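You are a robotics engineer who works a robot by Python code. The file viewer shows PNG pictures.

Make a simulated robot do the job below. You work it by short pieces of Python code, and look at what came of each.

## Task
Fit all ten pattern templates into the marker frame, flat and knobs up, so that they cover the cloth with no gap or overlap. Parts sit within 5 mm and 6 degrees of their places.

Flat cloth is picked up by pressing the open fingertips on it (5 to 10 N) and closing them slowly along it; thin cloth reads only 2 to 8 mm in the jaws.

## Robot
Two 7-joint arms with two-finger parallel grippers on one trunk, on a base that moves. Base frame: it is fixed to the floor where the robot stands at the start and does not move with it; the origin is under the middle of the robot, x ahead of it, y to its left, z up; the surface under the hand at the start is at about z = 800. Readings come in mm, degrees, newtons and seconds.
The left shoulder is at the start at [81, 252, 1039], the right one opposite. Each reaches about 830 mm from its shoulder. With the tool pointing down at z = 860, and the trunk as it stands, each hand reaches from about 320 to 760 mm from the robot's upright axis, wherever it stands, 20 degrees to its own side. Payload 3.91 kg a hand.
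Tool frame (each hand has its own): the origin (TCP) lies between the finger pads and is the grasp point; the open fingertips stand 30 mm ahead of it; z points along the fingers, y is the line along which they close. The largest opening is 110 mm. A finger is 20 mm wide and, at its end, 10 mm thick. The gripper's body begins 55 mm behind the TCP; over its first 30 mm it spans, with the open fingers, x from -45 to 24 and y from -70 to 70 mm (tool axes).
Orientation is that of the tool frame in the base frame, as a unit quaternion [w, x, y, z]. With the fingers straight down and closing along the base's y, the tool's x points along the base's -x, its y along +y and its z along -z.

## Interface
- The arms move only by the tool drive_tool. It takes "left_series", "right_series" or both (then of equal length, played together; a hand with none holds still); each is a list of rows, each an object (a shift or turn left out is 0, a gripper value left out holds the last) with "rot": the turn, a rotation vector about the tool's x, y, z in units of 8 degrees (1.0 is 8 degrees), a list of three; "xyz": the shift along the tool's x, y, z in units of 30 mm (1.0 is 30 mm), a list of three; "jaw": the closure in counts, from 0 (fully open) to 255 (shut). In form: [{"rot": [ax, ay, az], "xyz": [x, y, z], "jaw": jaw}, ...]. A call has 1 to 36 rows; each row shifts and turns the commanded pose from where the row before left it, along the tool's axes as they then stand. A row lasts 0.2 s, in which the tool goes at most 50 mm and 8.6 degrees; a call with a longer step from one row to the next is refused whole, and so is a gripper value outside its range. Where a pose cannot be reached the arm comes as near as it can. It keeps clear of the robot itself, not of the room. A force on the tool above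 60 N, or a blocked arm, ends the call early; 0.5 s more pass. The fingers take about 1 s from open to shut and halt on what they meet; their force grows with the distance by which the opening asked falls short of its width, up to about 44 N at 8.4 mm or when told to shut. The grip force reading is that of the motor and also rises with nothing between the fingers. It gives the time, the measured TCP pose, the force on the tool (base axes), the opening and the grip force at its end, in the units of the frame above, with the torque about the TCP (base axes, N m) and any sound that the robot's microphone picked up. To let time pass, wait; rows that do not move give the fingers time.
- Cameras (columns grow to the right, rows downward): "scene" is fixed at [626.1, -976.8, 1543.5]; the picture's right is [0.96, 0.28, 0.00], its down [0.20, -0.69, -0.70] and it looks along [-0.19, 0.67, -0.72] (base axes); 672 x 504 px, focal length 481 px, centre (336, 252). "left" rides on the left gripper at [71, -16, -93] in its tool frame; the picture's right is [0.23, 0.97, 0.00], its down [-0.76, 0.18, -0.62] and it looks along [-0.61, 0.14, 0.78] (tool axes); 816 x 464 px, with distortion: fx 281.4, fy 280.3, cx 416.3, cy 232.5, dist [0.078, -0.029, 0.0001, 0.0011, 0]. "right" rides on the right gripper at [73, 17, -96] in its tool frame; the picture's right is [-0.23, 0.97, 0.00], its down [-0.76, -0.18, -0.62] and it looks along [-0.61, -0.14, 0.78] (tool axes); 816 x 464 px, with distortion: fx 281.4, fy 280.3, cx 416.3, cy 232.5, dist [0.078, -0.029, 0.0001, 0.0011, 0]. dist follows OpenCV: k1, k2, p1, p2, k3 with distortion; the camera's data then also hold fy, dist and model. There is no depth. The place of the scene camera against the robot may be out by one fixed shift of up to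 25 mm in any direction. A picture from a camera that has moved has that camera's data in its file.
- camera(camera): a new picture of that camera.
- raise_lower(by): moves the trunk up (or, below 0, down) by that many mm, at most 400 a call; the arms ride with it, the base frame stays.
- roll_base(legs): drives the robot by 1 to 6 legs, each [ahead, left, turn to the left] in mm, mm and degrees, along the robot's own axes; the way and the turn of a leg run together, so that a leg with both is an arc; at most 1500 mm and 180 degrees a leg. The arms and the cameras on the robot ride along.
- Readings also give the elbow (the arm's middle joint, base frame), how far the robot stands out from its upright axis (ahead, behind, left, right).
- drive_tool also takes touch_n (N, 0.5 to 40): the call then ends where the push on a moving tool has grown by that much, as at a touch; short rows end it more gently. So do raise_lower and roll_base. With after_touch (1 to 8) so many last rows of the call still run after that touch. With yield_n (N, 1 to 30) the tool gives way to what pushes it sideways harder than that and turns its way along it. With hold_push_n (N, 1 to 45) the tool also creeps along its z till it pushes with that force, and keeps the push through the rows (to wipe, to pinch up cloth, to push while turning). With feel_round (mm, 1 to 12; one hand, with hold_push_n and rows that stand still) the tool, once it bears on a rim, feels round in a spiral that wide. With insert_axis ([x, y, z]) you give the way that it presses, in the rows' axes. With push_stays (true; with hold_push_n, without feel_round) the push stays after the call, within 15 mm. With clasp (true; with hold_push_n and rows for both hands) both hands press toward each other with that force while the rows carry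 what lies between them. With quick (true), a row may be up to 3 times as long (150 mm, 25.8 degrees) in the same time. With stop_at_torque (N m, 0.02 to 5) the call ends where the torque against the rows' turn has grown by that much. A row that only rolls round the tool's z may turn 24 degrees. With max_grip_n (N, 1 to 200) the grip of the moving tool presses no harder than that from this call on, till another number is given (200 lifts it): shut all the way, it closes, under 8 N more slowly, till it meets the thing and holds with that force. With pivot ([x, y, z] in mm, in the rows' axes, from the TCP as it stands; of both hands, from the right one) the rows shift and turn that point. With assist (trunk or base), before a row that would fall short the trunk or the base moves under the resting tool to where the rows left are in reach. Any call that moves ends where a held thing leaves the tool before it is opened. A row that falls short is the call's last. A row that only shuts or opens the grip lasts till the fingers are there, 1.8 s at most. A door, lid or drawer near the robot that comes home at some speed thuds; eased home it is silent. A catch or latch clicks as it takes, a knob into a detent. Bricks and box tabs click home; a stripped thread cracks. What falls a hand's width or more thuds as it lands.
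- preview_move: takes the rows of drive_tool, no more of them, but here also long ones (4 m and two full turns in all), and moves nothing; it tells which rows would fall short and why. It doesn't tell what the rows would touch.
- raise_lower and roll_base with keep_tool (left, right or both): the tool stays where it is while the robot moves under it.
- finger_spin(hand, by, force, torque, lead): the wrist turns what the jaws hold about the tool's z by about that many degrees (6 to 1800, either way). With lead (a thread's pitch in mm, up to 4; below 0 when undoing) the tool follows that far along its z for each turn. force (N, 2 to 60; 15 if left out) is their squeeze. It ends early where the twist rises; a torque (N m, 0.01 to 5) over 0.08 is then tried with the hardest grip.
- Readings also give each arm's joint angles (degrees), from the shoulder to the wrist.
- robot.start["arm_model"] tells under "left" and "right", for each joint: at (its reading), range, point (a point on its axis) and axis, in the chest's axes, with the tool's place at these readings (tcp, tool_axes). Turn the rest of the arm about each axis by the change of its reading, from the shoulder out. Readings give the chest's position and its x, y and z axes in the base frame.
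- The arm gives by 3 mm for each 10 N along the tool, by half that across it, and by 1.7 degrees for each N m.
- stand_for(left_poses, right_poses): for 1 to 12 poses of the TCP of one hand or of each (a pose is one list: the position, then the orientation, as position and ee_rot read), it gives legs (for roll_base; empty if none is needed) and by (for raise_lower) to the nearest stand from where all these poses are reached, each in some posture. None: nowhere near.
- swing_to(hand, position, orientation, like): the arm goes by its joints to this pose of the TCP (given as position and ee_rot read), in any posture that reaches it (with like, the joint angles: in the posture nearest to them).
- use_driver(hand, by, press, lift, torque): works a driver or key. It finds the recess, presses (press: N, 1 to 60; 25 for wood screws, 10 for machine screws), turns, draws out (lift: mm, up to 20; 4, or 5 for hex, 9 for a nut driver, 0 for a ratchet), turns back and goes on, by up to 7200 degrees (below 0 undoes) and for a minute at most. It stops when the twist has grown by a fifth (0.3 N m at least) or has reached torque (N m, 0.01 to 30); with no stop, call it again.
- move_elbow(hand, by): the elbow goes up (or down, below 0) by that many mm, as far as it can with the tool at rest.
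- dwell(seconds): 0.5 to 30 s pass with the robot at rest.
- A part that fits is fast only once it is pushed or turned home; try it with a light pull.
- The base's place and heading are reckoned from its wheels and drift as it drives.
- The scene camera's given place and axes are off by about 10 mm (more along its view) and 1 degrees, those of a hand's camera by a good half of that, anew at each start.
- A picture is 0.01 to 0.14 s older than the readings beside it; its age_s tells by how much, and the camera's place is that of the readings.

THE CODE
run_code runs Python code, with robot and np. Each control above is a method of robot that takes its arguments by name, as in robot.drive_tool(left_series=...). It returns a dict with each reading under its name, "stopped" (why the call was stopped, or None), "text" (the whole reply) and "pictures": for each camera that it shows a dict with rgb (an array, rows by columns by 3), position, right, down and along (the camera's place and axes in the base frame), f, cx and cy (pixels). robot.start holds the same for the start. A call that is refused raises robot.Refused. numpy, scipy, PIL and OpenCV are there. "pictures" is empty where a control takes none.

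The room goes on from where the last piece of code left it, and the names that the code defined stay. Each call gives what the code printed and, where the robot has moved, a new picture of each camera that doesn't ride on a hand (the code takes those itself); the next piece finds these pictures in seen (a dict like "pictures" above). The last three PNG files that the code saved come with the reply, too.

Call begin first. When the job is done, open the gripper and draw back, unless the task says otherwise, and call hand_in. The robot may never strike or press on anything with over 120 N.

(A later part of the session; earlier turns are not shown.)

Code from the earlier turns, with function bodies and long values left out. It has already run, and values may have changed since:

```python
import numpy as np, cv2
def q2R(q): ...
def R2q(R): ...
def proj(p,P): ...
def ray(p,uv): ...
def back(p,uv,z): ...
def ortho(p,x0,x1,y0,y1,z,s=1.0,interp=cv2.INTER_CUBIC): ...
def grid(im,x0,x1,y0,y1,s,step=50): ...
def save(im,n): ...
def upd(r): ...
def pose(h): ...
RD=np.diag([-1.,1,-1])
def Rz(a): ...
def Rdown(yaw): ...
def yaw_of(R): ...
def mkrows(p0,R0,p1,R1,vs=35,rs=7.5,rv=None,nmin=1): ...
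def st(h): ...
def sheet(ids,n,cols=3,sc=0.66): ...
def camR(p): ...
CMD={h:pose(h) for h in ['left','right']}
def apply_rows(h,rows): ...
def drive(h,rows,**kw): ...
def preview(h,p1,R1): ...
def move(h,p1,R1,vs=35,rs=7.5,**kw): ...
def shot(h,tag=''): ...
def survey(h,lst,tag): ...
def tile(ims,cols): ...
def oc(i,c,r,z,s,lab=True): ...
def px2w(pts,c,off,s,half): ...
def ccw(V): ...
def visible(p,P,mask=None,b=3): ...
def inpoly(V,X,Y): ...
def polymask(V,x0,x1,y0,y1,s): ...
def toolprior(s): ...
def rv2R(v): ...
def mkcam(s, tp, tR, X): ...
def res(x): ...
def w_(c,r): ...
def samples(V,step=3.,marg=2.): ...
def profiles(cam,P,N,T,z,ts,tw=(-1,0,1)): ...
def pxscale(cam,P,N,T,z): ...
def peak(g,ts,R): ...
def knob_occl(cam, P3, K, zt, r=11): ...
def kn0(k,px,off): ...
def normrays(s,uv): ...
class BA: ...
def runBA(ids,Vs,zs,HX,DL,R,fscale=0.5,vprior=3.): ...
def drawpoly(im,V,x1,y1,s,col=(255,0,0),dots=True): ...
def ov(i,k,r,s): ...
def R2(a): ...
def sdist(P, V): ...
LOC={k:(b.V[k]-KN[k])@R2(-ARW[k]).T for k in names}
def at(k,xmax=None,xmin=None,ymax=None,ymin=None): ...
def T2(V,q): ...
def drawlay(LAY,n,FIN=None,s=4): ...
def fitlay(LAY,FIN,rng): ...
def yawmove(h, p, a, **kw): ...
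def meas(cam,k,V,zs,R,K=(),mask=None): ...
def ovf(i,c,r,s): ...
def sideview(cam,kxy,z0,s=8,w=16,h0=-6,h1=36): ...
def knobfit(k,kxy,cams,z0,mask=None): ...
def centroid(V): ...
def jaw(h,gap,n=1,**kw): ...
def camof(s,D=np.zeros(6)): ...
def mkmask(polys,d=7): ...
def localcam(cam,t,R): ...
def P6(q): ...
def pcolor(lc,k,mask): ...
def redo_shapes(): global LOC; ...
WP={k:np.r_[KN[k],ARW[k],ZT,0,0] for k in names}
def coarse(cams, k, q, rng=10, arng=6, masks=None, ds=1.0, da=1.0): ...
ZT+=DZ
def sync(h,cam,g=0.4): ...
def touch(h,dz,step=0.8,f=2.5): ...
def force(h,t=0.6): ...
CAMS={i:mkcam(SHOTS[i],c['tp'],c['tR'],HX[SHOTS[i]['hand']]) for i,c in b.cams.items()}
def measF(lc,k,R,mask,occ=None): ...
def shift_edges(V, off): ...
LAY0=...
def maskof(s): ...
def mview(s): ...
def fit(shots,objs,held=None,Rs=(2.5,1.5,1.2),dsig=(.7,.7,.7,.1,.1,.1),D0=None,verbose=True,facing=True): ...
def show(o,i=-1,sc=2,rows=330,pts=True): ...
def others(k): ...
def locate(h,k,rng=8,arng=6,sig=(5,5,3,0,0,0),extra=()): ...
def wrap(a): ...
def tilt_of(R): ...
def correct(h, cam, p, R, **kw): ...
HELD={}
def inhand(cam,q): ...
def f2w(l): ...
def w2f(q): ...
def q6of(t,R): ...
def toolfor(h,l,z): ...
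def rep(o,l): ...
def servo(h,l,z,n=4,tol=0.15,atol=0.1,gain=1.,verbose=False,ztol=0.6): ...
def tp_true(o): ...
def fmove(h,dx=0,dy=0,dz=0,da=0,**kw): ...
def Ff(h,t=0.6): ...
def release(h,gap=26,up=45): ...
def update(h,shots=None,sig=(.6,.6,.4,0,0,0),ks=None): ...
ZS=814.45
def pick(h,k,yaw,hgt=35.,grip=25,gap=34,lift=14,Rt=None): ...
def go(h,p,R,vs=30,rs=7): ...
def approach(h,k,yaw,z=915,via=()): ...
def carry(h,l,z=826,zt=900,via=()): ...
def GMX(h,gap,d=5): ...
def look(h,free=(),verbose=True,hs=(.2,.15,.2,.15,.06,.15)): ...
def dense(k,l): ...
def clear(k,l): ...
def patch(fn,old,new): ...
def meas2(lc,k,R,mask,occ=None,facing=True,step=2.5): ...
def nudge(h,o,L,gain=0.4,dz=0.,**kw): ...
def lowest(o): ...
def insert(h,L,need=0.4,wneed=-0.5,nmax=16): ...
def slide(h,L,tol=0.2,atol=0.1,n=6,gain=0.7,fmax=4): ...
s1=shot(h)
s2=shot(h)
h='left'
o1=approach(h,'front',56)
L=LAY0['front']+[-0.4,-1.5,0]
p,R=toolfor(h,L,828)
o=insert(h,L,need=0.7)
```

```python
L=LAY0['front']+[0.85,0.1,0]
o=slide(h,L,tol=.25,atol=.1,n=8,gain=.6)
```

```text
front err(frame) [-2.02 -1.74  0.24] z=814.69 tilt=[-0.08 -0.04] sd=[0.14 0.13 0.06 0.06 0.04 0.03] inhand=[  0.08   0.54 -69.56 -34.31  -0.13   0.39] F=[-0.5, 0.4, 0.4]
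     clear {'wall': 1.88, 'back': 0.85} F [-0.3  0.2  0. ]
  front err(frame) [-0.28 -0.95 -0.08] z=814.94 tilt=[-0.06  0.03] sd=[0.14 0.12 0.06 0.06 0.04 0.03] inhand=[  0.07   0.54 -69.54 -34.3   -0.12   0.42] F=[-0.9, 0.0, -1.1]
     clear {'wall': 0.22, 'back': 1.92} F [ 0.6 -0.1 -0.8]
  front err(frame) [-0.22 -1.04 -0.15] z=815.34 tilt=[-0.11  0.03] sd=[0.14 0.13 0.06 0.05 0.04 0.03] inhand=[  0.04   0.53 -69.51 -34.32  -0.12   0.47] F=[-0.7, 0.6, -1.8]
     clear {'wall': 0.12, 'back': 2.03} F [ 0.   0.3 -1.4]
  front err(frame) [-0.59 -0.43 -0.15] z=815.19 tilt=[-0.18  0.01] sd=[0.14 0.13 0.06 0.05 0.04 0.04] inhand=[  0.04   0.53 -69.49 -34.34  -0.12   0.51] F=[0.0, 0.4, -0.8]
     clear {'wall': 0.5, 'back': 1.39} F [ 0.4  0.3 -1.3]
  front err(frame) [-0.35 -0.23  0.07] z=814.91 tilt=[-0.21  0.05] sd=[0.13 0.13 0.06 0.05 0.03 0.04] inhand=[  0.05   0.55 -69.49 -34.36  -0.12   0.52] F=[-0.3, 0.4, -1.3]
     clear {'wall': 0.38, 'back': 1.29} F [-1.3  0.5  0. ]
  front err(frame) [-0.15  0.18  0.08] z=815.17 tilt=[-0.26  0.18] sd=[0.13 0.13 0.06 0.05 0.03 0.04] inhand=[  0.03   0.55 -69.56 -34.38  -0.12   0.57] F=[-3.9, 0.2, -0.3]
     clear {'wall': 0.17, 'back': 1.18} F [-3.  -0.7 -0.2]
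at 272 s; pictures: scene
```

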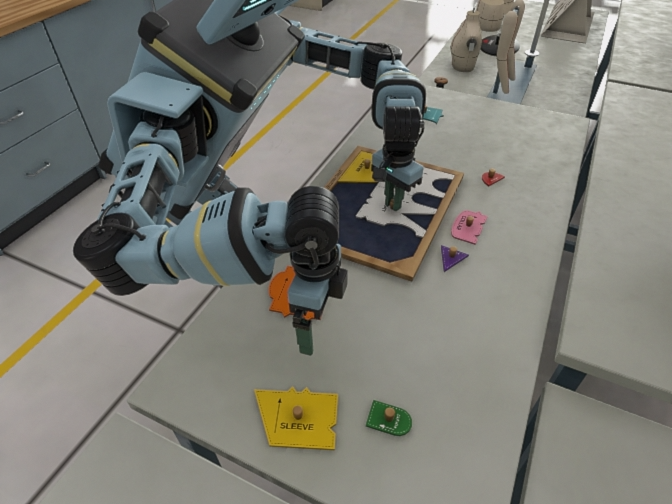

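```python
fmove(h,-0.2,0,-0.7);o=look(h,verbose=False);rep(o,L)
o=release(h)
jaw(h,110);move(h,CMD[h][0]+[0,0,25],Rdown(20));s1=shot(h)
o=update(h,[s1],ks=['front'])
save(show(o,0),'a.png')
w=f2w(LAY0['yoke']);print(w)
for yw in (0,-60): print(preview(h,[w[0],w[1],900],Rdown(yw)));print(preview(h,[w[0],w[1],848],Rdown(yw)))
```

```text
front err(frame) [-0.15  0.29  0.07] z=814.92 tilt=[-0.32  0.21] sd=[0.13 0.13 0.06 0.05 0.03 0.04] inhand=[  0.04   0.55 -69.56 -34.39  -0.12   0.6 ] F=[-2.7, 0.9, -0.1]
 fit: back:46/0.21 sl1:90/0.37 gusset:40/0.13 collar:73/0.14 fout:41/0.09 fbot:43/0.27 front:187/0.16 D [-0.44, 0.2, -0.18, -0.01, -0.07, 0.07]
released front moved by [-0.06  0.07 -0.03] z,tilt [814.61  -0.25   0.08] gap 25.8
 fit: back:117/0.22 sl1:122/0.16 front:171/0.24 gusset:39/0.14 collar:26/0.22 fout:116/0.19 fbot:53/0.16 D [-1.07, 0.23, 0.05, -0.07, 0.01, 0.42]
  front: off nominal [0.68 0.49 0.15] change [0.04 0.05 0.1 ] sd [0.11 0.12 0.06] 
[ 370.73687088 -178.64796213   -9.45082984]
left hand would fall short: row 3 (row 3: the arm would meet the robot's body; short by 25.0 mm and 3.0 degrees; the last pose is in reach with the trunk moved by 100.0 mm; with assist the robot looks for a place from which the rows are in reach)
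left hand would fall short: row 4 (row 4: the arm would meet the robot's body; short by 16.0 mm and 2.0 degrees; the last pose is in reach with the trunk moved by 50.0 mm; with assist the robot looks for a place from which the rows are in reach)
left hand would fall short: row 6, 7 (row 6: the arm would meet the robot's body; short by 4.0 mm and 2.0 degrees; the last pose is in reach with the trunk moved by 100.0 mm; with assist the robot looks for a place from which the rows are in reach)
left hand would fall short: row 7 (row 7: the arm would meet the robot's body; short by 13.0 mm and 5.0 degrees; the last pose is in reach with the trunk moved by 50.0 mm; with assist the robot looks for a place from which the rows are in reach)
at 278 s; pictures: scene, a.png
```

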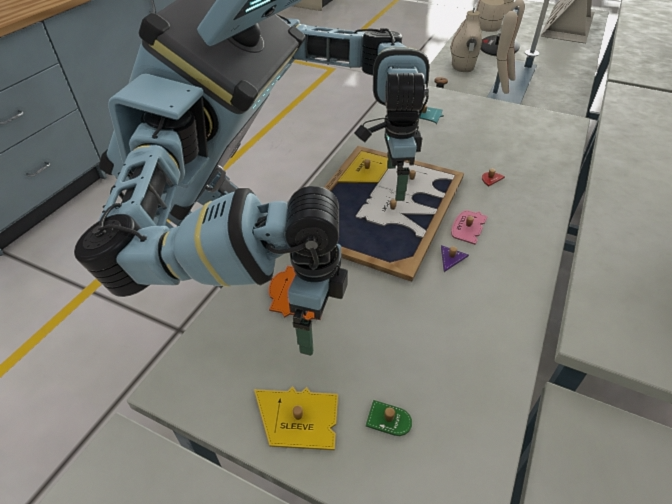

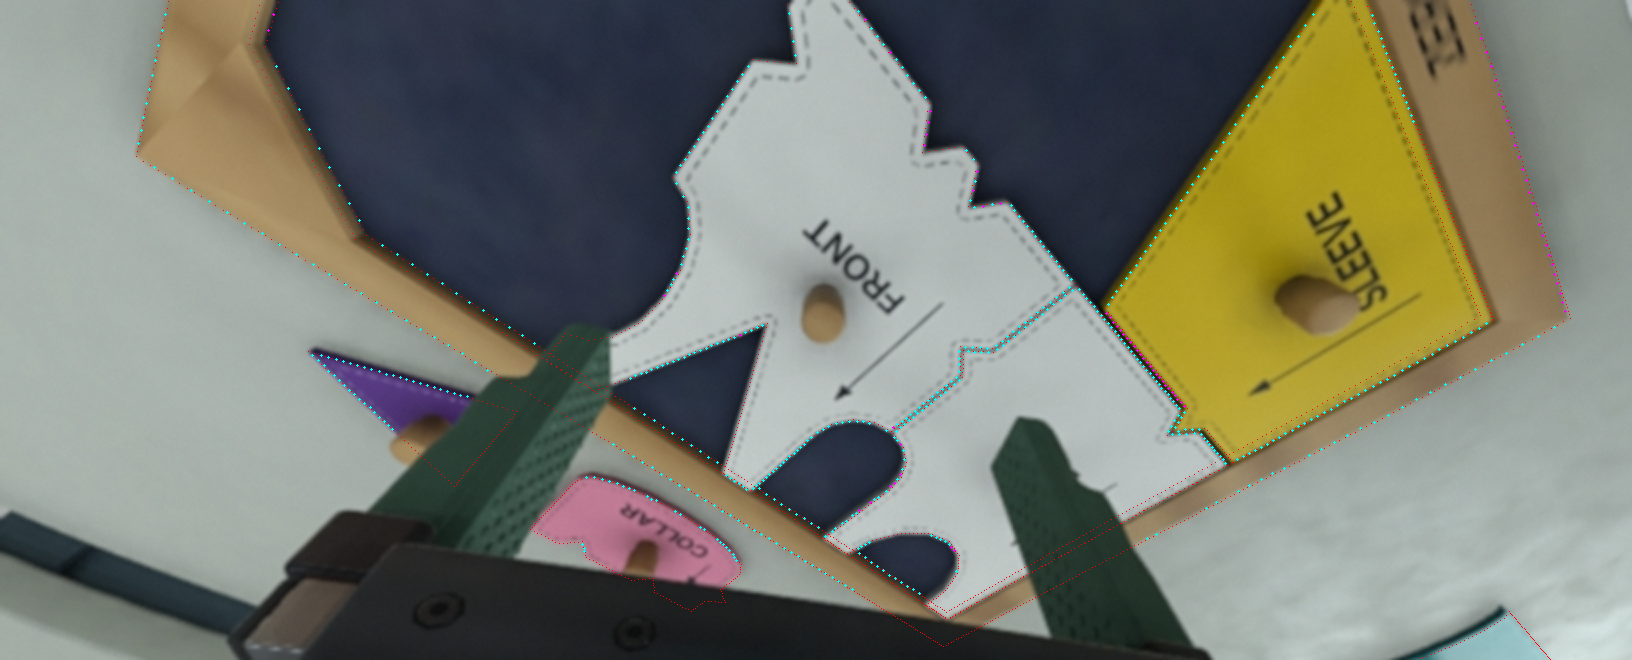

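```python
Ls=np.array([-86.,-45,0]);print(clear('yoke',Ls));Ls[0]=-88.5;print(clear('yoke',Ls))
w=f2w(Ls);print(w,preview(h,[w[0],w[1],900],Rdown(20)),preview(h,[w[0],w[1],848],Rdown(20)))
o1=approach(h,'yoke',-65,via=[(510,150,920,-20)])
o=pick(h,'yoke',-65)
save(np.vstack([show(o1),show(o)]),'a.png')
```

```text
{'wall': 7.07, 'front': 5.53}
{'wall': 4.57}
[388.0325652  -98.44982442  -9.62      ] every row is in reach every row is in reach
 fit: yoke:99/0.16 D [-0.0, 0.01, 0.61, -0.0, -0.02, 0.0]
yoke was [515.6, 403.69, -94.8, 804.51, 0.0, 0.0] now [516.69, 403.25, -95.0, 804.51, 0.0, 0.0] score 6247
 fit: yoke:76/0.11 D [0.0, 0.0, 0.24, -0.0, -0.01, -0.0]
yoke was [516.69, 403.25, -95.0, 804.51, 0.0, 0.0] now [515.65, 404.2, -94.71, 804.51, 0.0, 0.0] score 5509
 fit: yoke:71/0.15 D [-0.07, -0.09, -0.41, -0.0, 0.0, 0.0]
pregrasp err [ 0.5  -0.14 -0.13] ang 0.17
left p=[515.  403.9 839.4] yaw=-64.93 tilt=0.36 F=[0.6, 0.0, 0.2] T=[-0.02, 0.01, 0.02] gap=14.6 gf=22.2 q=[112, 66, -78, 99, 86, -93, -32] stop=None
 fit: yoke:69/0.12 D [0.0, 0.0, 0.0, 0.0, -0.0, 0.0]
in hand [  0.01   0.29 -30.05 -34.75  -0.19   0.22] sd [0.28 0.16 0.16 0.34 0.33 0.64] expected [  0.24   0.3  -29.79 -35.13  -0.02   0.16]
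left p=[515.9 403.4 854.7] yaw=-64.93 tilt=0.36 F=[0.4, 0.8, -1.5] T=[0.01, 0.02, 0.02] gap=14.6 gf=22.4 q=[114, 66, -77, 99, 86, -95, -32] stop=None
at 291 s; pictures: scene, a.png
```

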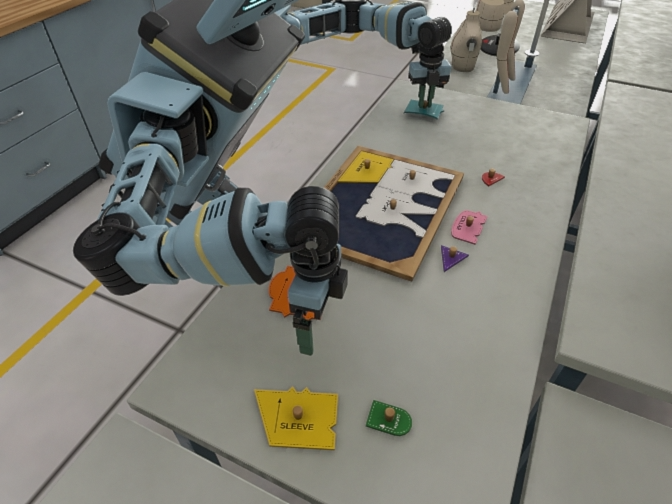

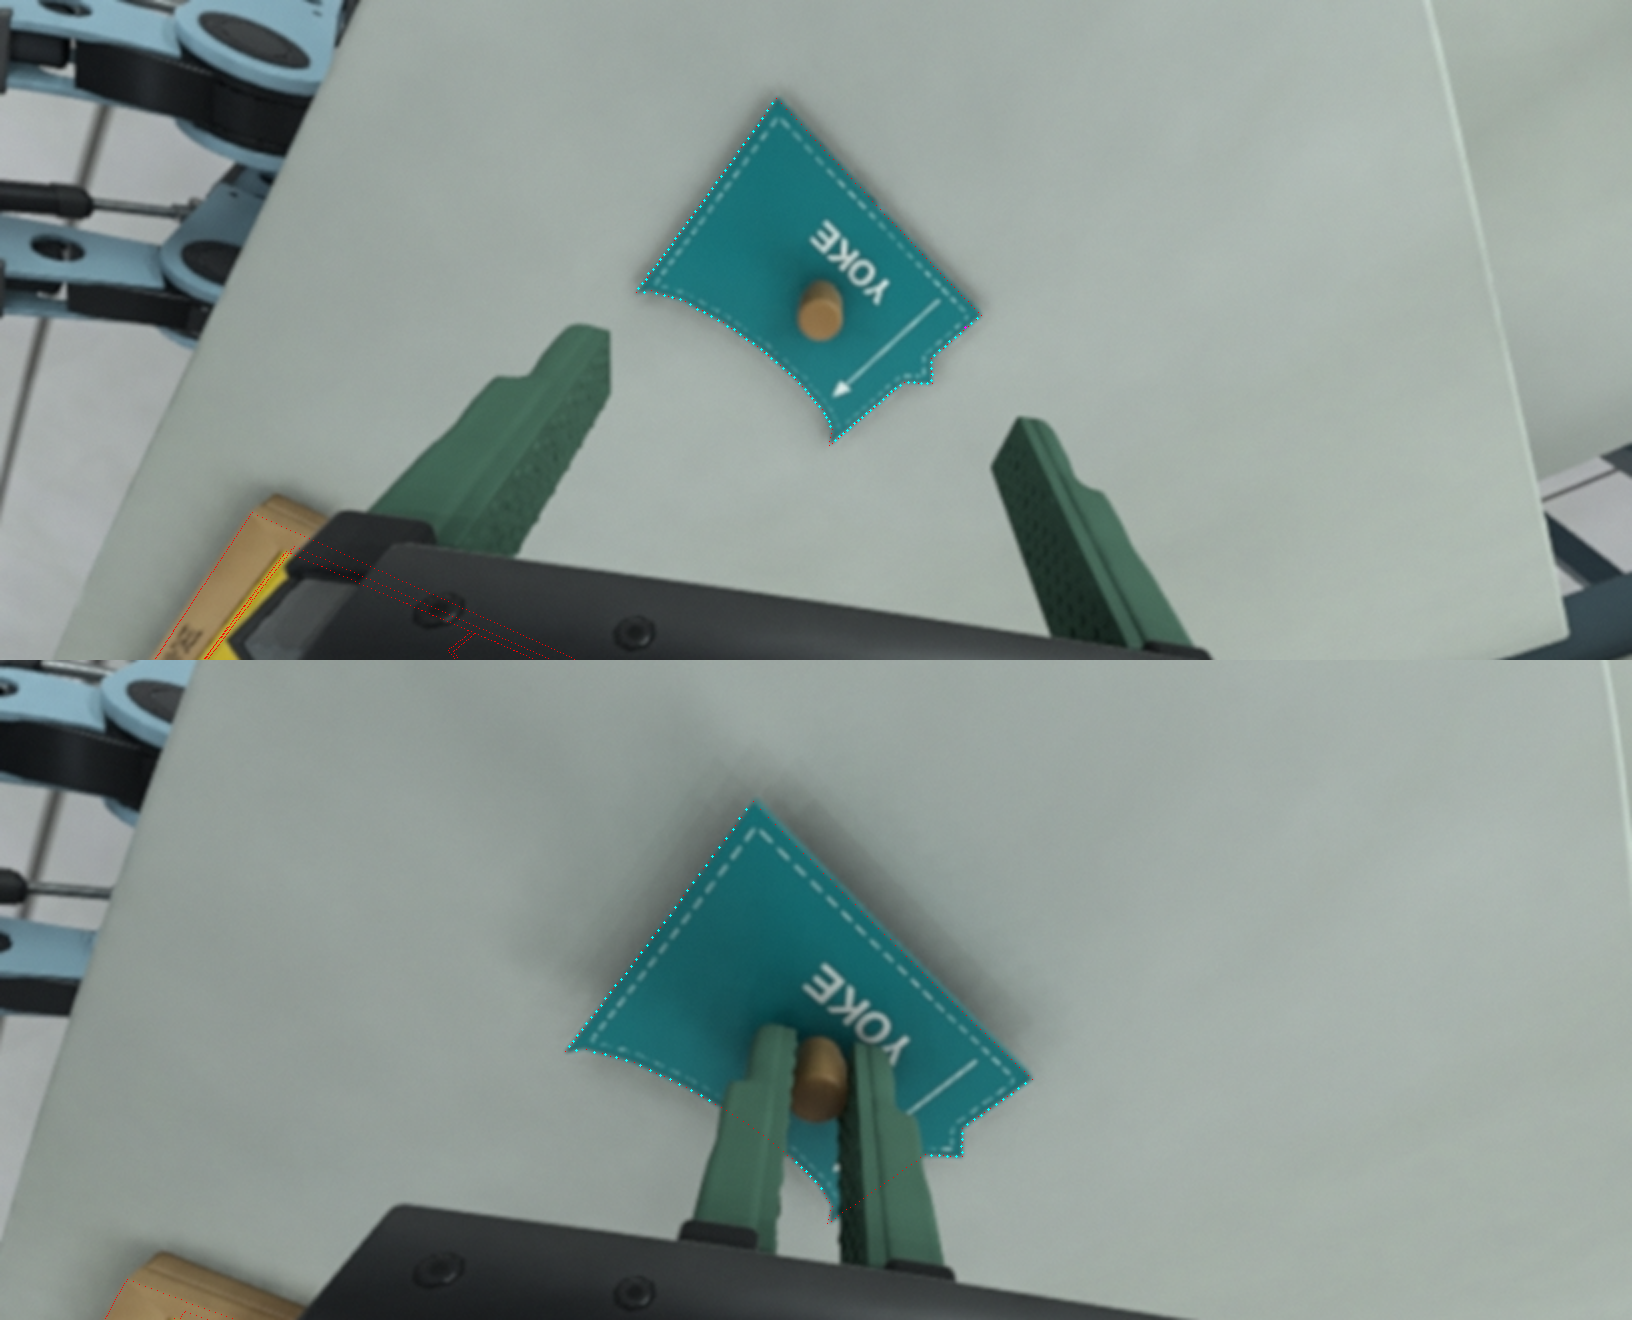

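```python
Ls=np.array([-87.,-42,0])
carry(h,Ls,via=[(460,150,-20)])
o=look(h);rep(o,Ls)
p,R=toolfor(h,Ls,824);correct(h,o.cams[0],p,R,vs=8)
o=insert(h,Ls,need=1.5,wneed=1.5);print(Ff(h),st(h));save(show(o),'a.png')
if o.w[3]<815.5:
    o=release(h,up=60)
    go(h,[560,100,920],Rdown(-20))
    def Rtilt(yaw,t): return Rz(yaw)@rv2R([0,-t,0])@RD   # fingers lean forward by t
    for t in (12,16,20,25):
        Rt=Rtilt(-15,t);pp=np.r_[WP['facing'][:2],ZT+13]-Rt[:,2]*22
        print(t,pp.round(1),preview(h,pp,Rt)[:150],'|',preview(h,pp-Rt[:,2]*50+[0,0,20],Rt)[:150])
```

```text
fit: back:39/0.10 sl1:47/0.09 front:47/0.29 fin:29/0.15 fout:33/0.46 fbot:48/0.28 yoke:67/0.17 D [-0.32, 0.09, -0.19, -0.02, 0.02, 0.03]
  yoke err(frame) [ 0.87 -0.79 -0.06] z=866.79 tilt=[-0.07  0.12] sd=[0.14 0.23 0.2  0.07 0.08 0.05] inhand=[ -0.09   0.2  -30.01 -34.71  -0.19   0.22] F=[-0.1, 0.2, 0.1]
 fit: sl1:34/0.16 front:30/0.24 fin:15/0.26 fout:19/1.79 fbot:25/0.09 yoke:70/0.28 D [-0.28, 0.32, 0.24, 0.01, 0.02, 0.02]
  yoke err(frame) [0.23 1.76 0.38] z=823.05 tilt=[0.02 0.05] sd=[0.13 0.21 0.15 0.09 0.09 0.07] inhand=[  0.08   0.08 -30.   -34.54  -0.19   0.16] F=[-0.5, 0.0, -1.0]
     clear {'wall': 6.09, 'front': 2.5} low 818.6
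  yoke err(frame) [0.32 1.52 0.35] z=820.01 tilt=[-0.    0.03] sd=[0.12 0.21 0.15 0.09 0.09 0.07] inhand=[  0.16   0.04 -30.   -34.42  -0.18   0.12] F=[-0.2, -0.3, -0.3]
     clear {'wall': 6.21, 'front': 2.54} low 815.57
  yoke err(frame) [-0.15 -0.11  0.39] z=817.69 tilt=[0.06 0.02] sd=[0.09 0.2  0.15 0.09 0.09 0.06] inhand=[  0.16   0.04 -30.   -34.34  -0.17   0.11] F=[-0.7, -0.1, -0.8]
     clear {'wall': 5.71, 'front': 3.99} low 813.21
     seat touch: True
 fit: sl1:32/0.16 front:28/0.22 fin:29/0.14 fout:16/1.73 fbot:23/0.10 yoke:69/0.13 D [0.36, 0.49, -0.25, 0.02, 0.0, 0.07]
  yoke err(frame) [-0.29 -0.31  0.17] z=814.76 tilt=[-0.02 -0.13] sd=[0.09 0.2  0.14 0.09 0.09 0.06] inhand=[  0.03   0.09 -29.92 -34.35  -0.17   0.14] F=[-0.8, 1.0, -0.4]
     clear {'wall': 5.76, 'front': 4.26}
(array([ 1. , -0.3, -0.6]), array([0.01, 0.01, 0.  ])) left p=[388.8 -96.8 849.4] yaw=20.39 tilt=0.32 F=[0.9, -0.5, -0.6] T=[0.01, 0.01, 0.0] gap=14.6 gf=22.5 q=[119, -2, -86, 98, 86, -94, 120] stop=None
 fit: sl1:27/0.16 front:32/0.31 fin:27/0.13 fout:16/1.75 fbot:23/0.11 yoke:73/0.11 D [0.33, 0.43, -0.31, 0.02, 0.02, 0.06]
released yoke moved by [-0.5  -0.05  0.05] z,tilt [815.29  -0.1   -0.19] gap 26.0
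12 [726.4 120.4 839. ] every row is in reach | every row is in reach
16 [725.  120.7 838.7] every row is in reach | every row is in reach
20 [723.6 121.1 838.2] every row is in reach | every row is in reach
25 [721.8 121.6 837.4] every row is in reach | every row is in reach
at 309 s; pictures: scene, a.png
```

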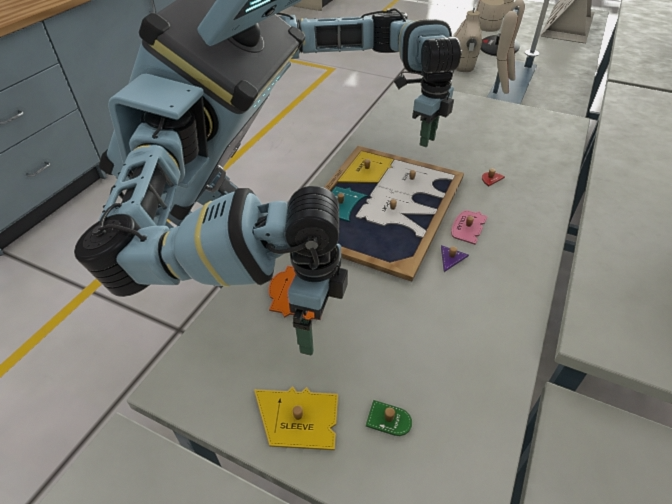

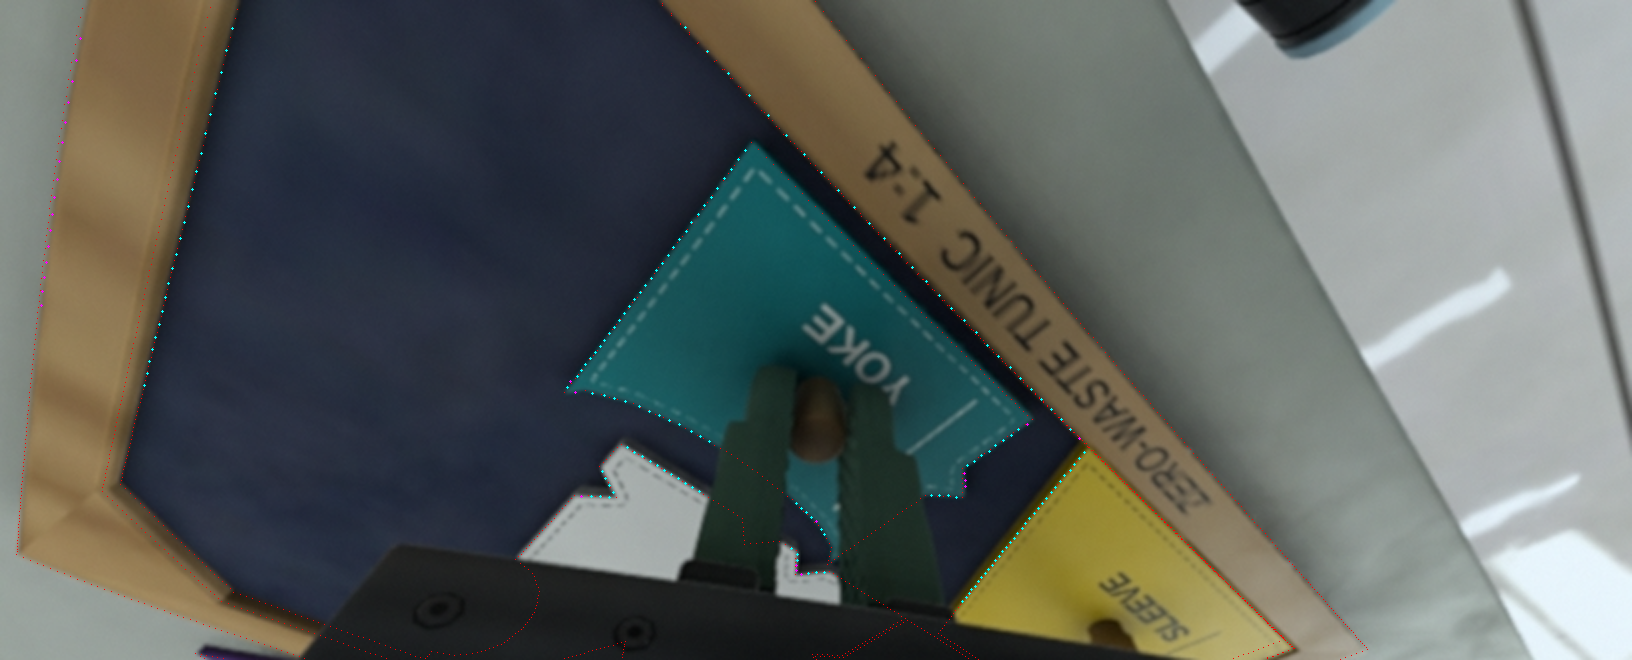

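```python
ang=np.linspace(0,np.pi,9)
neck=np.stack([130-44.2*np.sin(ang),128.15+32.5*np.cos(ang)],1)
print(np.round(neck,1).tolist(),np.round(sdist(neck,T2(LOC['back'],LAY0['back'])),2))
Vf=ccw(neck);off=[(-0.97,-0.97)]*9
je=int(np.argmax(np.linalg.norm(np.roll(Vf,-1,0)-Vf,axis=1)));off[je]=(-0.4,-0.4)
Vf=shift_edges(Vf,off)
LAY0['facing']=np.array([108.,128.15,0]);LOC_old=LOC['facing'].copy();LOC['facing']=Vf-LAY0['facing'][:2]
jaw(h,110)
ss=[]
for (pp,Rt) in [([700,125,905],Rtilt(-15,15)),([700,125,905],rv2R([0,-15,0])@Rdown(-70)),([700,125,905],rv2R([0,-15,0])@Rdown(50))]:
    go(h,pp,Rt);ss.append(shot(h,'facing'))
ob=others('facing');ob['facing']=(WP['facing'],(3,3,3,0,0,0))
o=fit(ss,ob,Rs=(3,2,1.2,1));print(WP['facing'].round(2),o.q['facing'].round(2));WP['facing']=o.q['facing']
print(knobfit('facing',WP['facing'][:2],o.cams+list(CAMS.values()),ZT))
ims=[]
for c in o.cams+[CAMS[44],CAMS[47],CAMS[19]]:
    im=oc(c,WP['facing'][:2],45,ZT,6);drawpoly(im,T2(LOC['facing'],WP['facing'][:3]),WP['facing'][0]+45,WP['facing'][1]+45,6);ims.append(im)
save(tile(ims,3),'a.png')
```

```text
[[130.0, 160.6], [113.1, 158.2], [98.7, 151.1], [89.2, 140.6], [85.8, 128.2], [89.2, 115.7], [98.7, 105.2], [113.1, 98.1], [130.0, 95.6]] [ 0.26 -0.06 -0.22 -0.02  0.    0.05 -0.04 -0.15  0.08]
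 fit: back:76/0.26 gusset:5/0.16 collar:104/0.22 fout:72/0.31 facing:130/0.26 front:64/0.15 D [-0.96, -0.04, 0.01, 0.01, -0.01, 0.11]
[730.82 119.17 -37.6  804.51   0.     0.  ] [731.65 119.91 -37.41 804.51   0.     0.  ]
(array([730.55741013, 119.20305383]), np.float64(8.87), 6, np.float64(0.13))
at 318 s; pictures: scene, a.png
```

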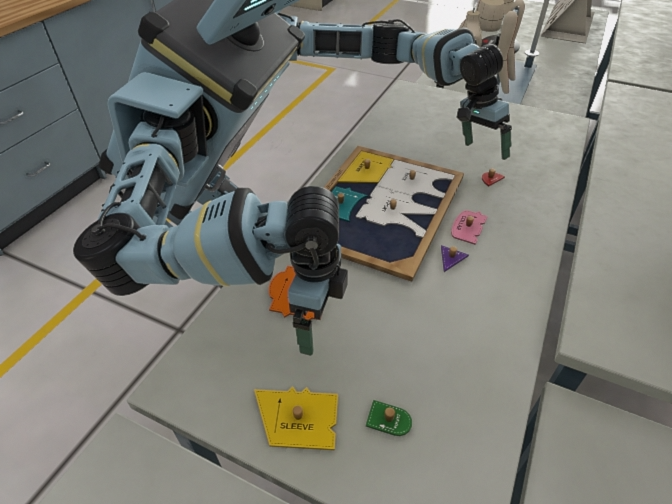

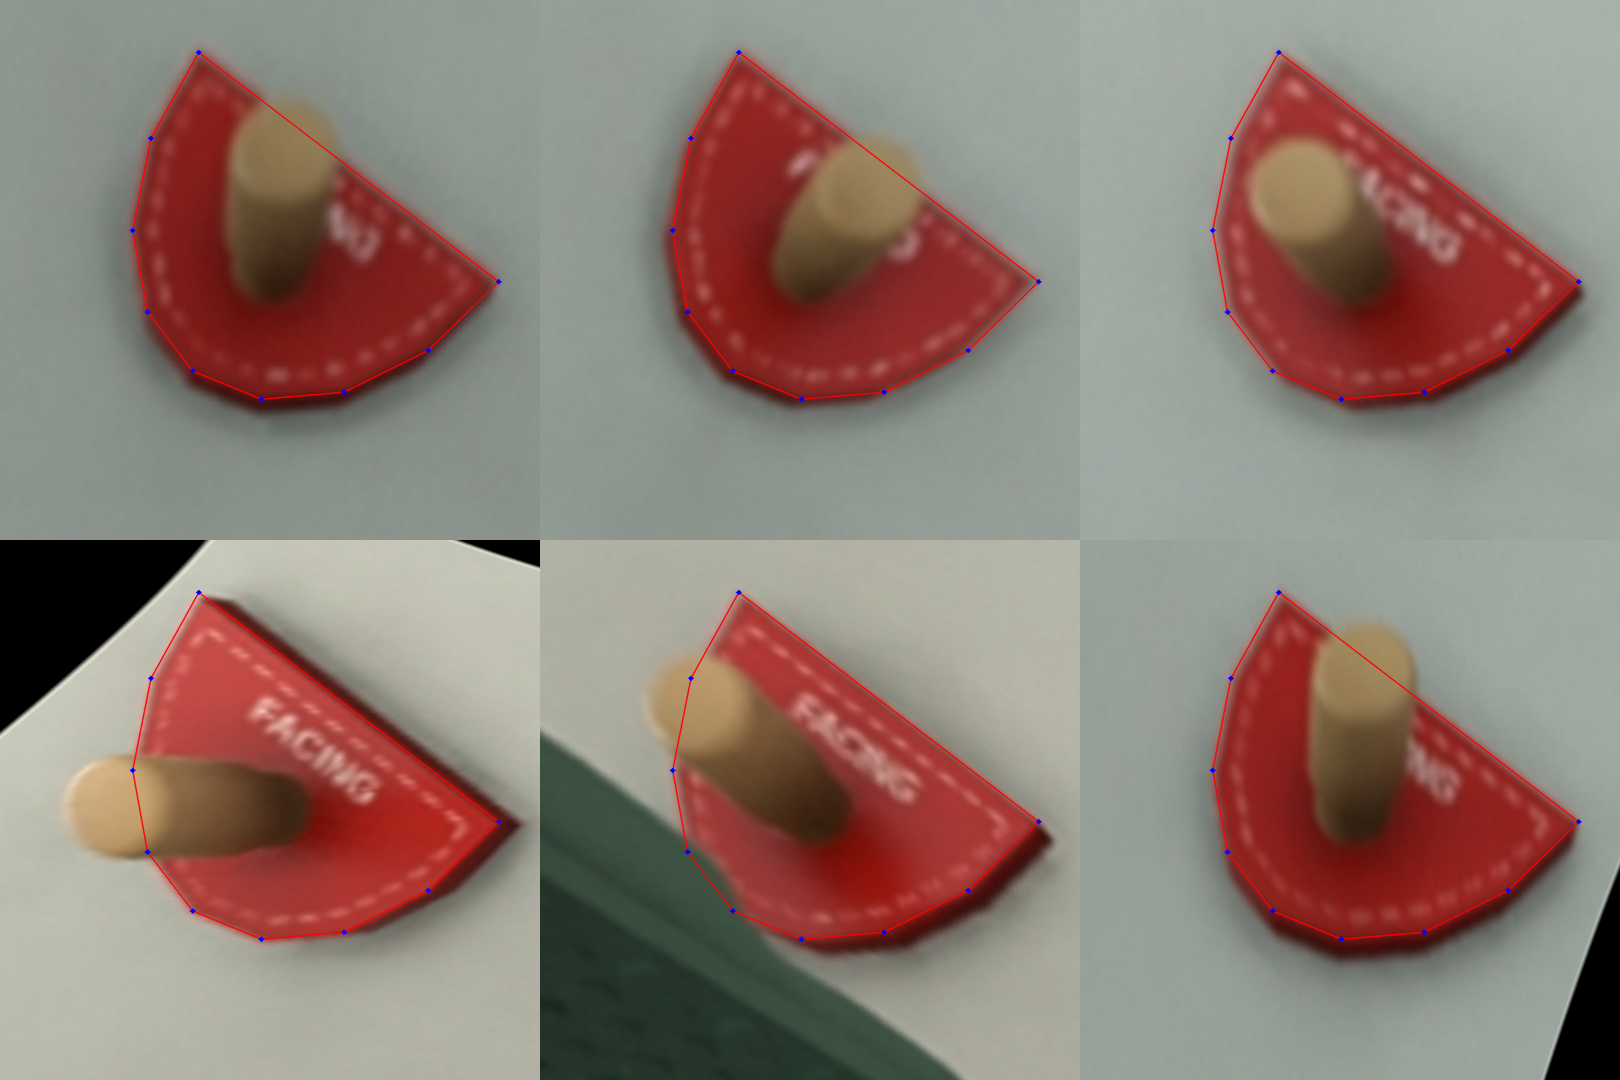

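```python
Rt=Rtilt(-12,13)
go(h,[700,125,905],Rt)
o=pick(h,'facing',0,hgt=36,Rt=Rt)
im1=show(o)
save(im1,'a.png')
```

```text
fit: collar:65/0.19 fout:15/0.16 facing:32/0.22 D [-0.99, -0.68, 0.72, -0.06, 0.02, 0.01]
facing was [731.65, 119.91, -37.41, 804.51, 0.0, 0.0] now [731.02, 119.63, -37.31, 804.51, 0.0, 0.0] score 2051
 fit: collar:41/0.22 fout:14/0.16 facing:25/0.39 D [-0.51, -0.4, 0.88, -0.07, 0.0, 0.04]
pregrasp err [-0.73 -1.23 -1.05] ang 0.26
left p=[727.4 122.3 842. ] yaw=-12.06 tilt=13.02 F=[-0.4, 0.0, 0.8] T=[-0.01, 0.0, 0.01] gap=14.5 gf=23.3 q=[119, 9, -81, 42, 76, -80, 21] stop=None
 fit: collar:55/0.16 fout:12/0.08 facing:17/0.16 D [-0.51, -0.42, 0.21, -0.03, 0.02, 0.02]
in hand [ -4.61  -0.68 -25.49 -36.29   0.16  12.76] sd [0.65 0.42 1.69 1.47 0.92 0.94] expected [ -3.58   0.3  -26.01 -36.6    0.32  12.94]
left p=[727.  121.8 854.7] yaw=-12.06 tilt=13.02 F=[0.1, -0.4, -0.7] T=[0.02, 0.01, -0.02] gap=14.5 gf=23.1 q=[120, 9, -80, 43, 76, -82, 22] stop=None
at 329 s; pictures: scene, a.png
```

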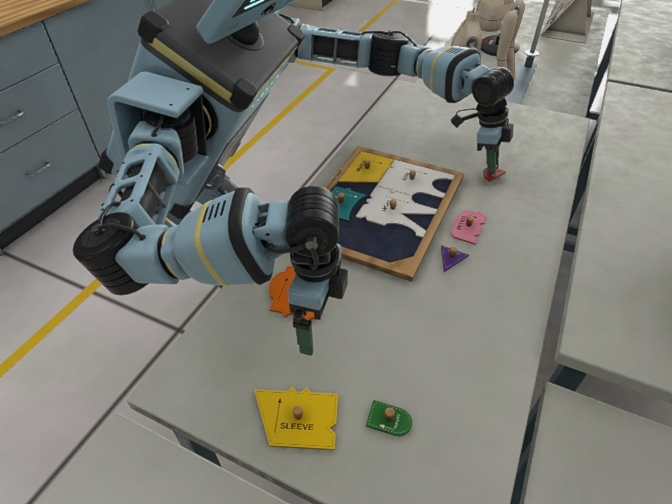

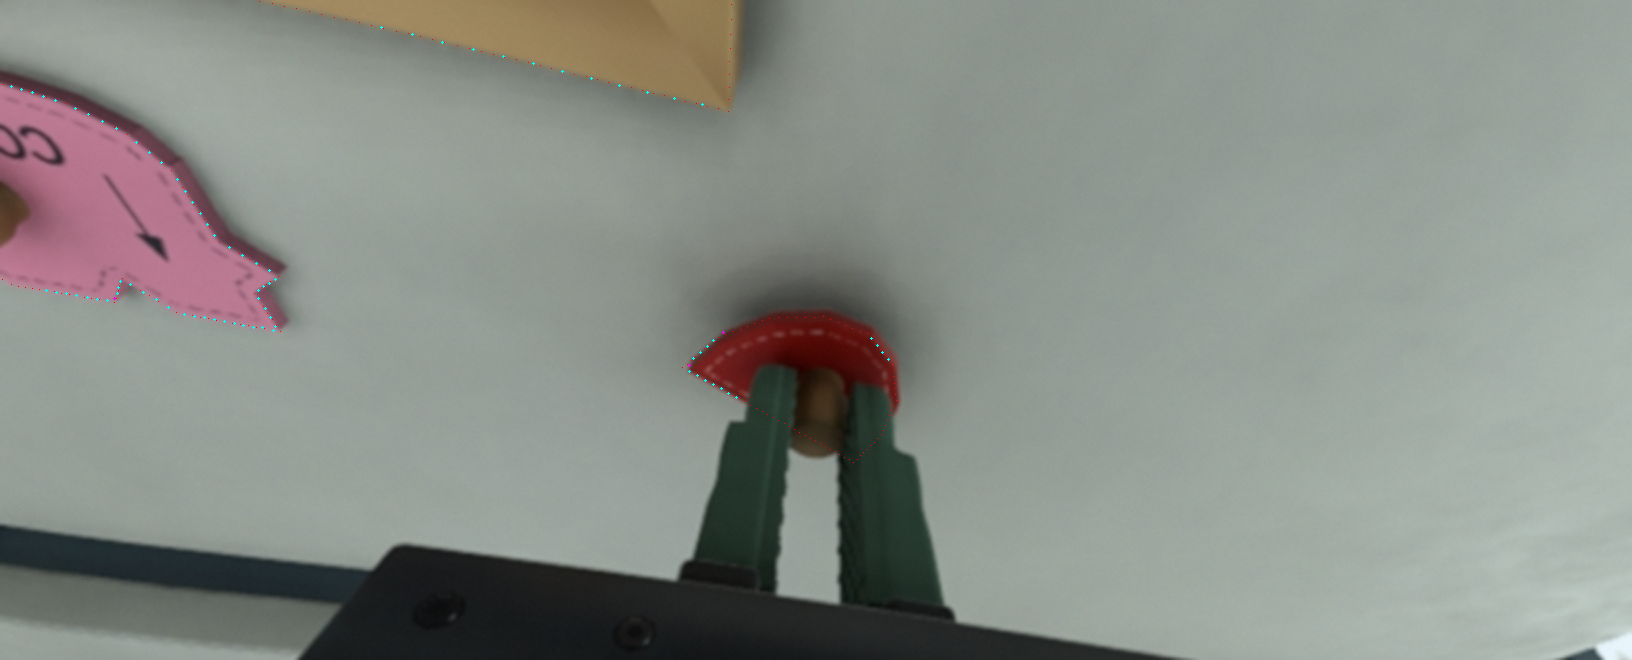

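```python
HELD[h]=('facing',np.array([-4.0,0.,-26,-36.5,0.1,12.9]))
p,R=CMD[h];move(h,np.r_[p[:2]-[15,0],900],R,vs=15)
go(h,[560,0,905],R)
for l in [(-10,-118,-50),(30,-125,-50),(-30,-125,-55),(-10,-118,-65)]:
    p,R=toolfor(h,np.array(l,float),ZS);print(l,clear('facing',l),p.round(0),round(yaw_of(R)),preview(h,p,R)[:130],'|',preview(h,p+[0,0,55],R)[:130])
```

```text
(-10, -118, -50) {'wall': 25.73} [ 450. -181.  851.] -34 every row is in reach | every row is in reach
(30, -125, -50) {'wall': 18.73} [ 488. -195.  851.] -34 left hand would fall short: row 4 (row 4: the arm would meet the robot's body; short by 6.0 mm and 1.0 degrees; the last pose is i | left hand would fall short: row 4 (row 4: the arm would meet the robot's body; short by 16.0 mm and 2.0 degrees; the last pose is 
(-30, -125, -55) {'wall': 19.76} [ 429. -184.  851.] -39 every row is in reach | every row is in reach
(-10, -118, -65) {'wall': 29.63} [ 450. -180.  851.] -49 every row is in reach | every row is in reach
at 332 s; pictures: scene
```

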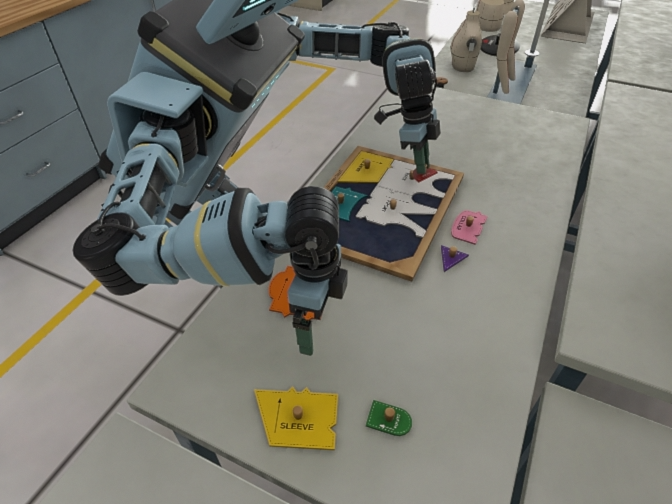

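```python
Ls=np.array([-10.,-118,-65])
carry(h,Ls,zt=903)
o=look(h,hs=(.3,.2,.3,.3,.1,.2));rep(o,Ls)
p,R=toolfor(h,Ls,820);correct(h,o.cams[0],p,R,vs=8)
o=look(h);rep(o,Ls);print(clear('facing',o.l))
r=touch(h,o.w[3]-ZS+3,0.6,2.2);print(r['stopped']);o=look(h);rep(o,Ls);save(show(o),'a.png')
if r['stopped'] and o.w[3]<816.5:
    o=release(h,up=60)
    go(h,[480,0,940],Rdown(0));go(h,[480,360,980],Rdown(0));jaw(h,110)
```

```text
fit: hood:124/0.20 back:70/0.18 front:201/0.15 yoke:28/0.68 gusset:24/0.25 collar:13/0.28 fout:33/0.16 fbot:43/0.08 facing:24/0.37 D [0.04, 0.08, -0.11, -0.08, -0.04, 0.14]
  facing err(frame) [1.12 0.62 0.2 ] z=866.29 tilt=[-0.09 -0.24] sd=[0.11 0.1  0.07 0.04 0.05 0.02] inhand=[ -3.91   0.   -26.   -36.44   0.1   12.9 ] F=[-0.7, -0.4, 0.2]
 fit: hood:56/0.21 back:14/0.25 front:175/0.13 yoke:46/0.26 fout:31/0.21 fbot:28/0.14 facing:17/0.23 D [-1.18, -0.09, 0.52, -0.14, 0.05, 0.1]
  facing err(frame) [-2.27  0.21 -0.28] z=818.99 tilt=[-0.22  0.21] sd=[0.11 0.09 0.07 0.04 0.05 0.04] inhand=[ -3.87   0.   -25.99 -36.42   0.1   12.9 ] F=[0.1, 0.4, -0.2]
{'wall': 29.94}
stopped in row 12 (left hand): the force on the tool changed by as much as was asked; the commanded pose now lies on the row's line, as far along as the tool got
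 fit: hood:53/0.28 back:4/0.35 front:160/0.15 yoke:45/0.32 fout:29/0.33 fbot:28/0.12 facing:16/0.23 D [-0.43, 0.22, 0.69, -0.15, 0.03, 0.08]
  facing err(frame) [-0.34 -0.42 -0.23] z=814.22 tilt=[-0.25  0.18] sd=[0.1  0.09 0.07 0.04 0.05 0.03] inhand=[ -3.78   0.   -25.97 -36.39   0.09  12.9 ] F=[0.3, 0.6, 0.2]
 fit: hood:53/0.30 back:7/0.36 front:160/0.14 yoke:45/0.78 fout:29/0.24 fbot:26/0.14 facing:18/0.32 D [-0.38, 0.18, 0.71, -0.16, 0.02, 0.08]
released facing moved by [-0.12  0.07  0.37] z,tilt [814.47  -0.11   0.01] gap 25.8
at 349 s; pictures: scene, a.png
```

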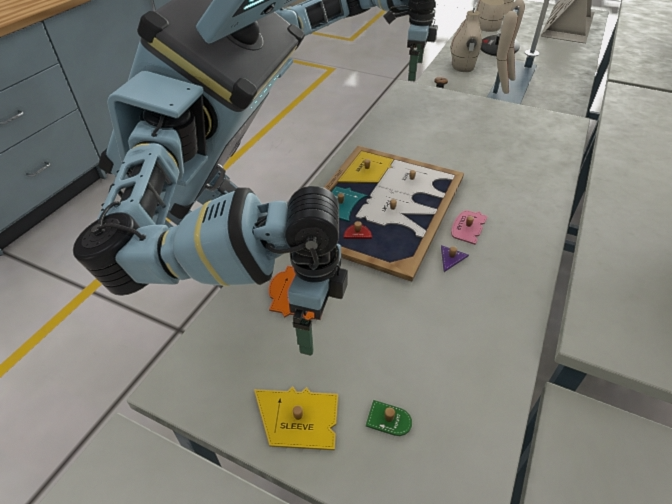

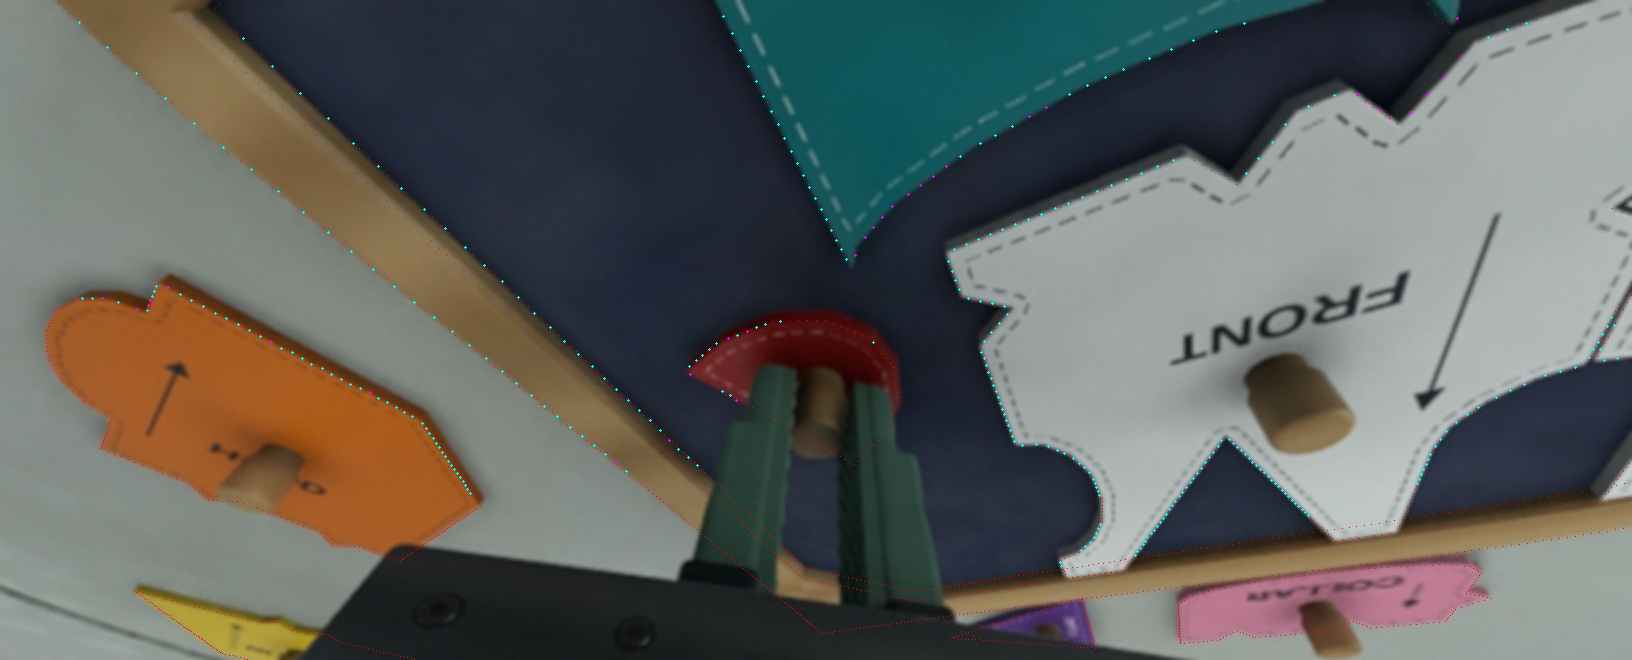

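```python
h='right';ss=[]
for (x,y,z,a) in [(470,-200,930,20),(480,-100,940,0),(520,-60,930,90),(590,-40,930,170),(455,-185,915,105)]:
    go(h,[x,y,z],Rdown(a));ss.append(shot(h,'upd'))
o=update(h,ss,sig=(1,1,.7,0,0,0))
save(np.vstack([show(o,1),show(o,3)]),'b.png')
o=pick(h,'facing',105)
save(show(o),'a.png')
```

```text
fit: hood:150/0.22 back:418/0.13 sl1:238/0.17 front:820/0.13 yoke:264/0.24 gusset:75/0.10 facing:125/0.21 fout:356/0.13 fbot:194/0.20 collar:172/0.18 fin:66/0.09 D [1.15, 0.07, 0.05, -0.0, -0.21, -0.05]
  back: off nominal [0.76 0.77 0.03] change [ 0.11 -0.2   0.03] sd [0.11 0.09 0.05] 
  sl1: off nominal [-0.9   0.6   0.11] change [-0.07 -0.36  0.11] sd [0.11 0.12 0.07] 
  front: off nominal [0.81 0.24 0.12] change [ 0.13 -0.24 -0.03] sd [0.07 0.07 0.03] 
  yoke: off nominal [ 4.58 84.37  0.32] change [ 0.29 -0.22  0.2 ] sd [0.08 0.12 0.08] 
  facing: off nominal [-117.68 -246.41  -65.05] change [ 0.73  0.12 -0.22] sd [0.12 0.1  0.21] 
 fit: front:171/0.11 yoke:53/0.45 gusset:45/0.06 collar:78/0.16 fin:27/0.09 fout:69/0.36 fbot:44/0.24 facing:47/0.19 D [-0.1, 0.43, 0.28, -0.03, 0.06, 0.08]
facing was [453.5, -183.85, -74.67, 814.45, 0.0, 0.0] now [453.54, -183.81, -74.5, 814.45, 0.0, 0.0] score 2930
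 fit: front:130/0.10 yoke:26/0.65 gusset:20/0.13 collar:24/0.23 fin:28/0.07 fout:47/0.38 fbot:36/0.31 facing:33/0.11 D [-0.0, 0.97, 0.54, -0.03, 0.01, 0.01]
pregrasp err [-0.5  -0.18 -0.51] ang 0.3
right p=[ 454.8 -185.4  848.9] yaw=104.95 tilt=0.36 F=[-0.2, 0.4, 0.1] T=[0.02, 0.0, -0.03] gap=14.2 gf=23.3 q=[120, 46, -84, 119, 89, -94, -32] stop=None
 fit: front:137/0.12 yoke:41/0.53 gusset:31/0.10 collar:40/0.17 fin:28/0.11 fout:61/0.28 fbot:41/0.46 facing:36/0.38 D [0.09, 0.02, -0.89, -0.1, 0.03, -0.0]
in hand [  -1.04    1.35 -177.67  -34.16   -0.43    0.11] sd [0.32 0.19 0.53 0.57 0.92 0.94] expected [  -0.17    0.3  -179.42  -35.51   -0.22    0.2 ]
right p=[ 454.5 -185.1  863.2] yaw=104.95 tilt=0.36 F=[0.2, -0.9, 0.5] T=[-0.01, 0.02, -0.03] gap=14.2 gf=23.9 q=[121, 46, -83, 118, 91, -95, -32] stop=None
at 369 s; pictures: scene, b.png, a.png
```

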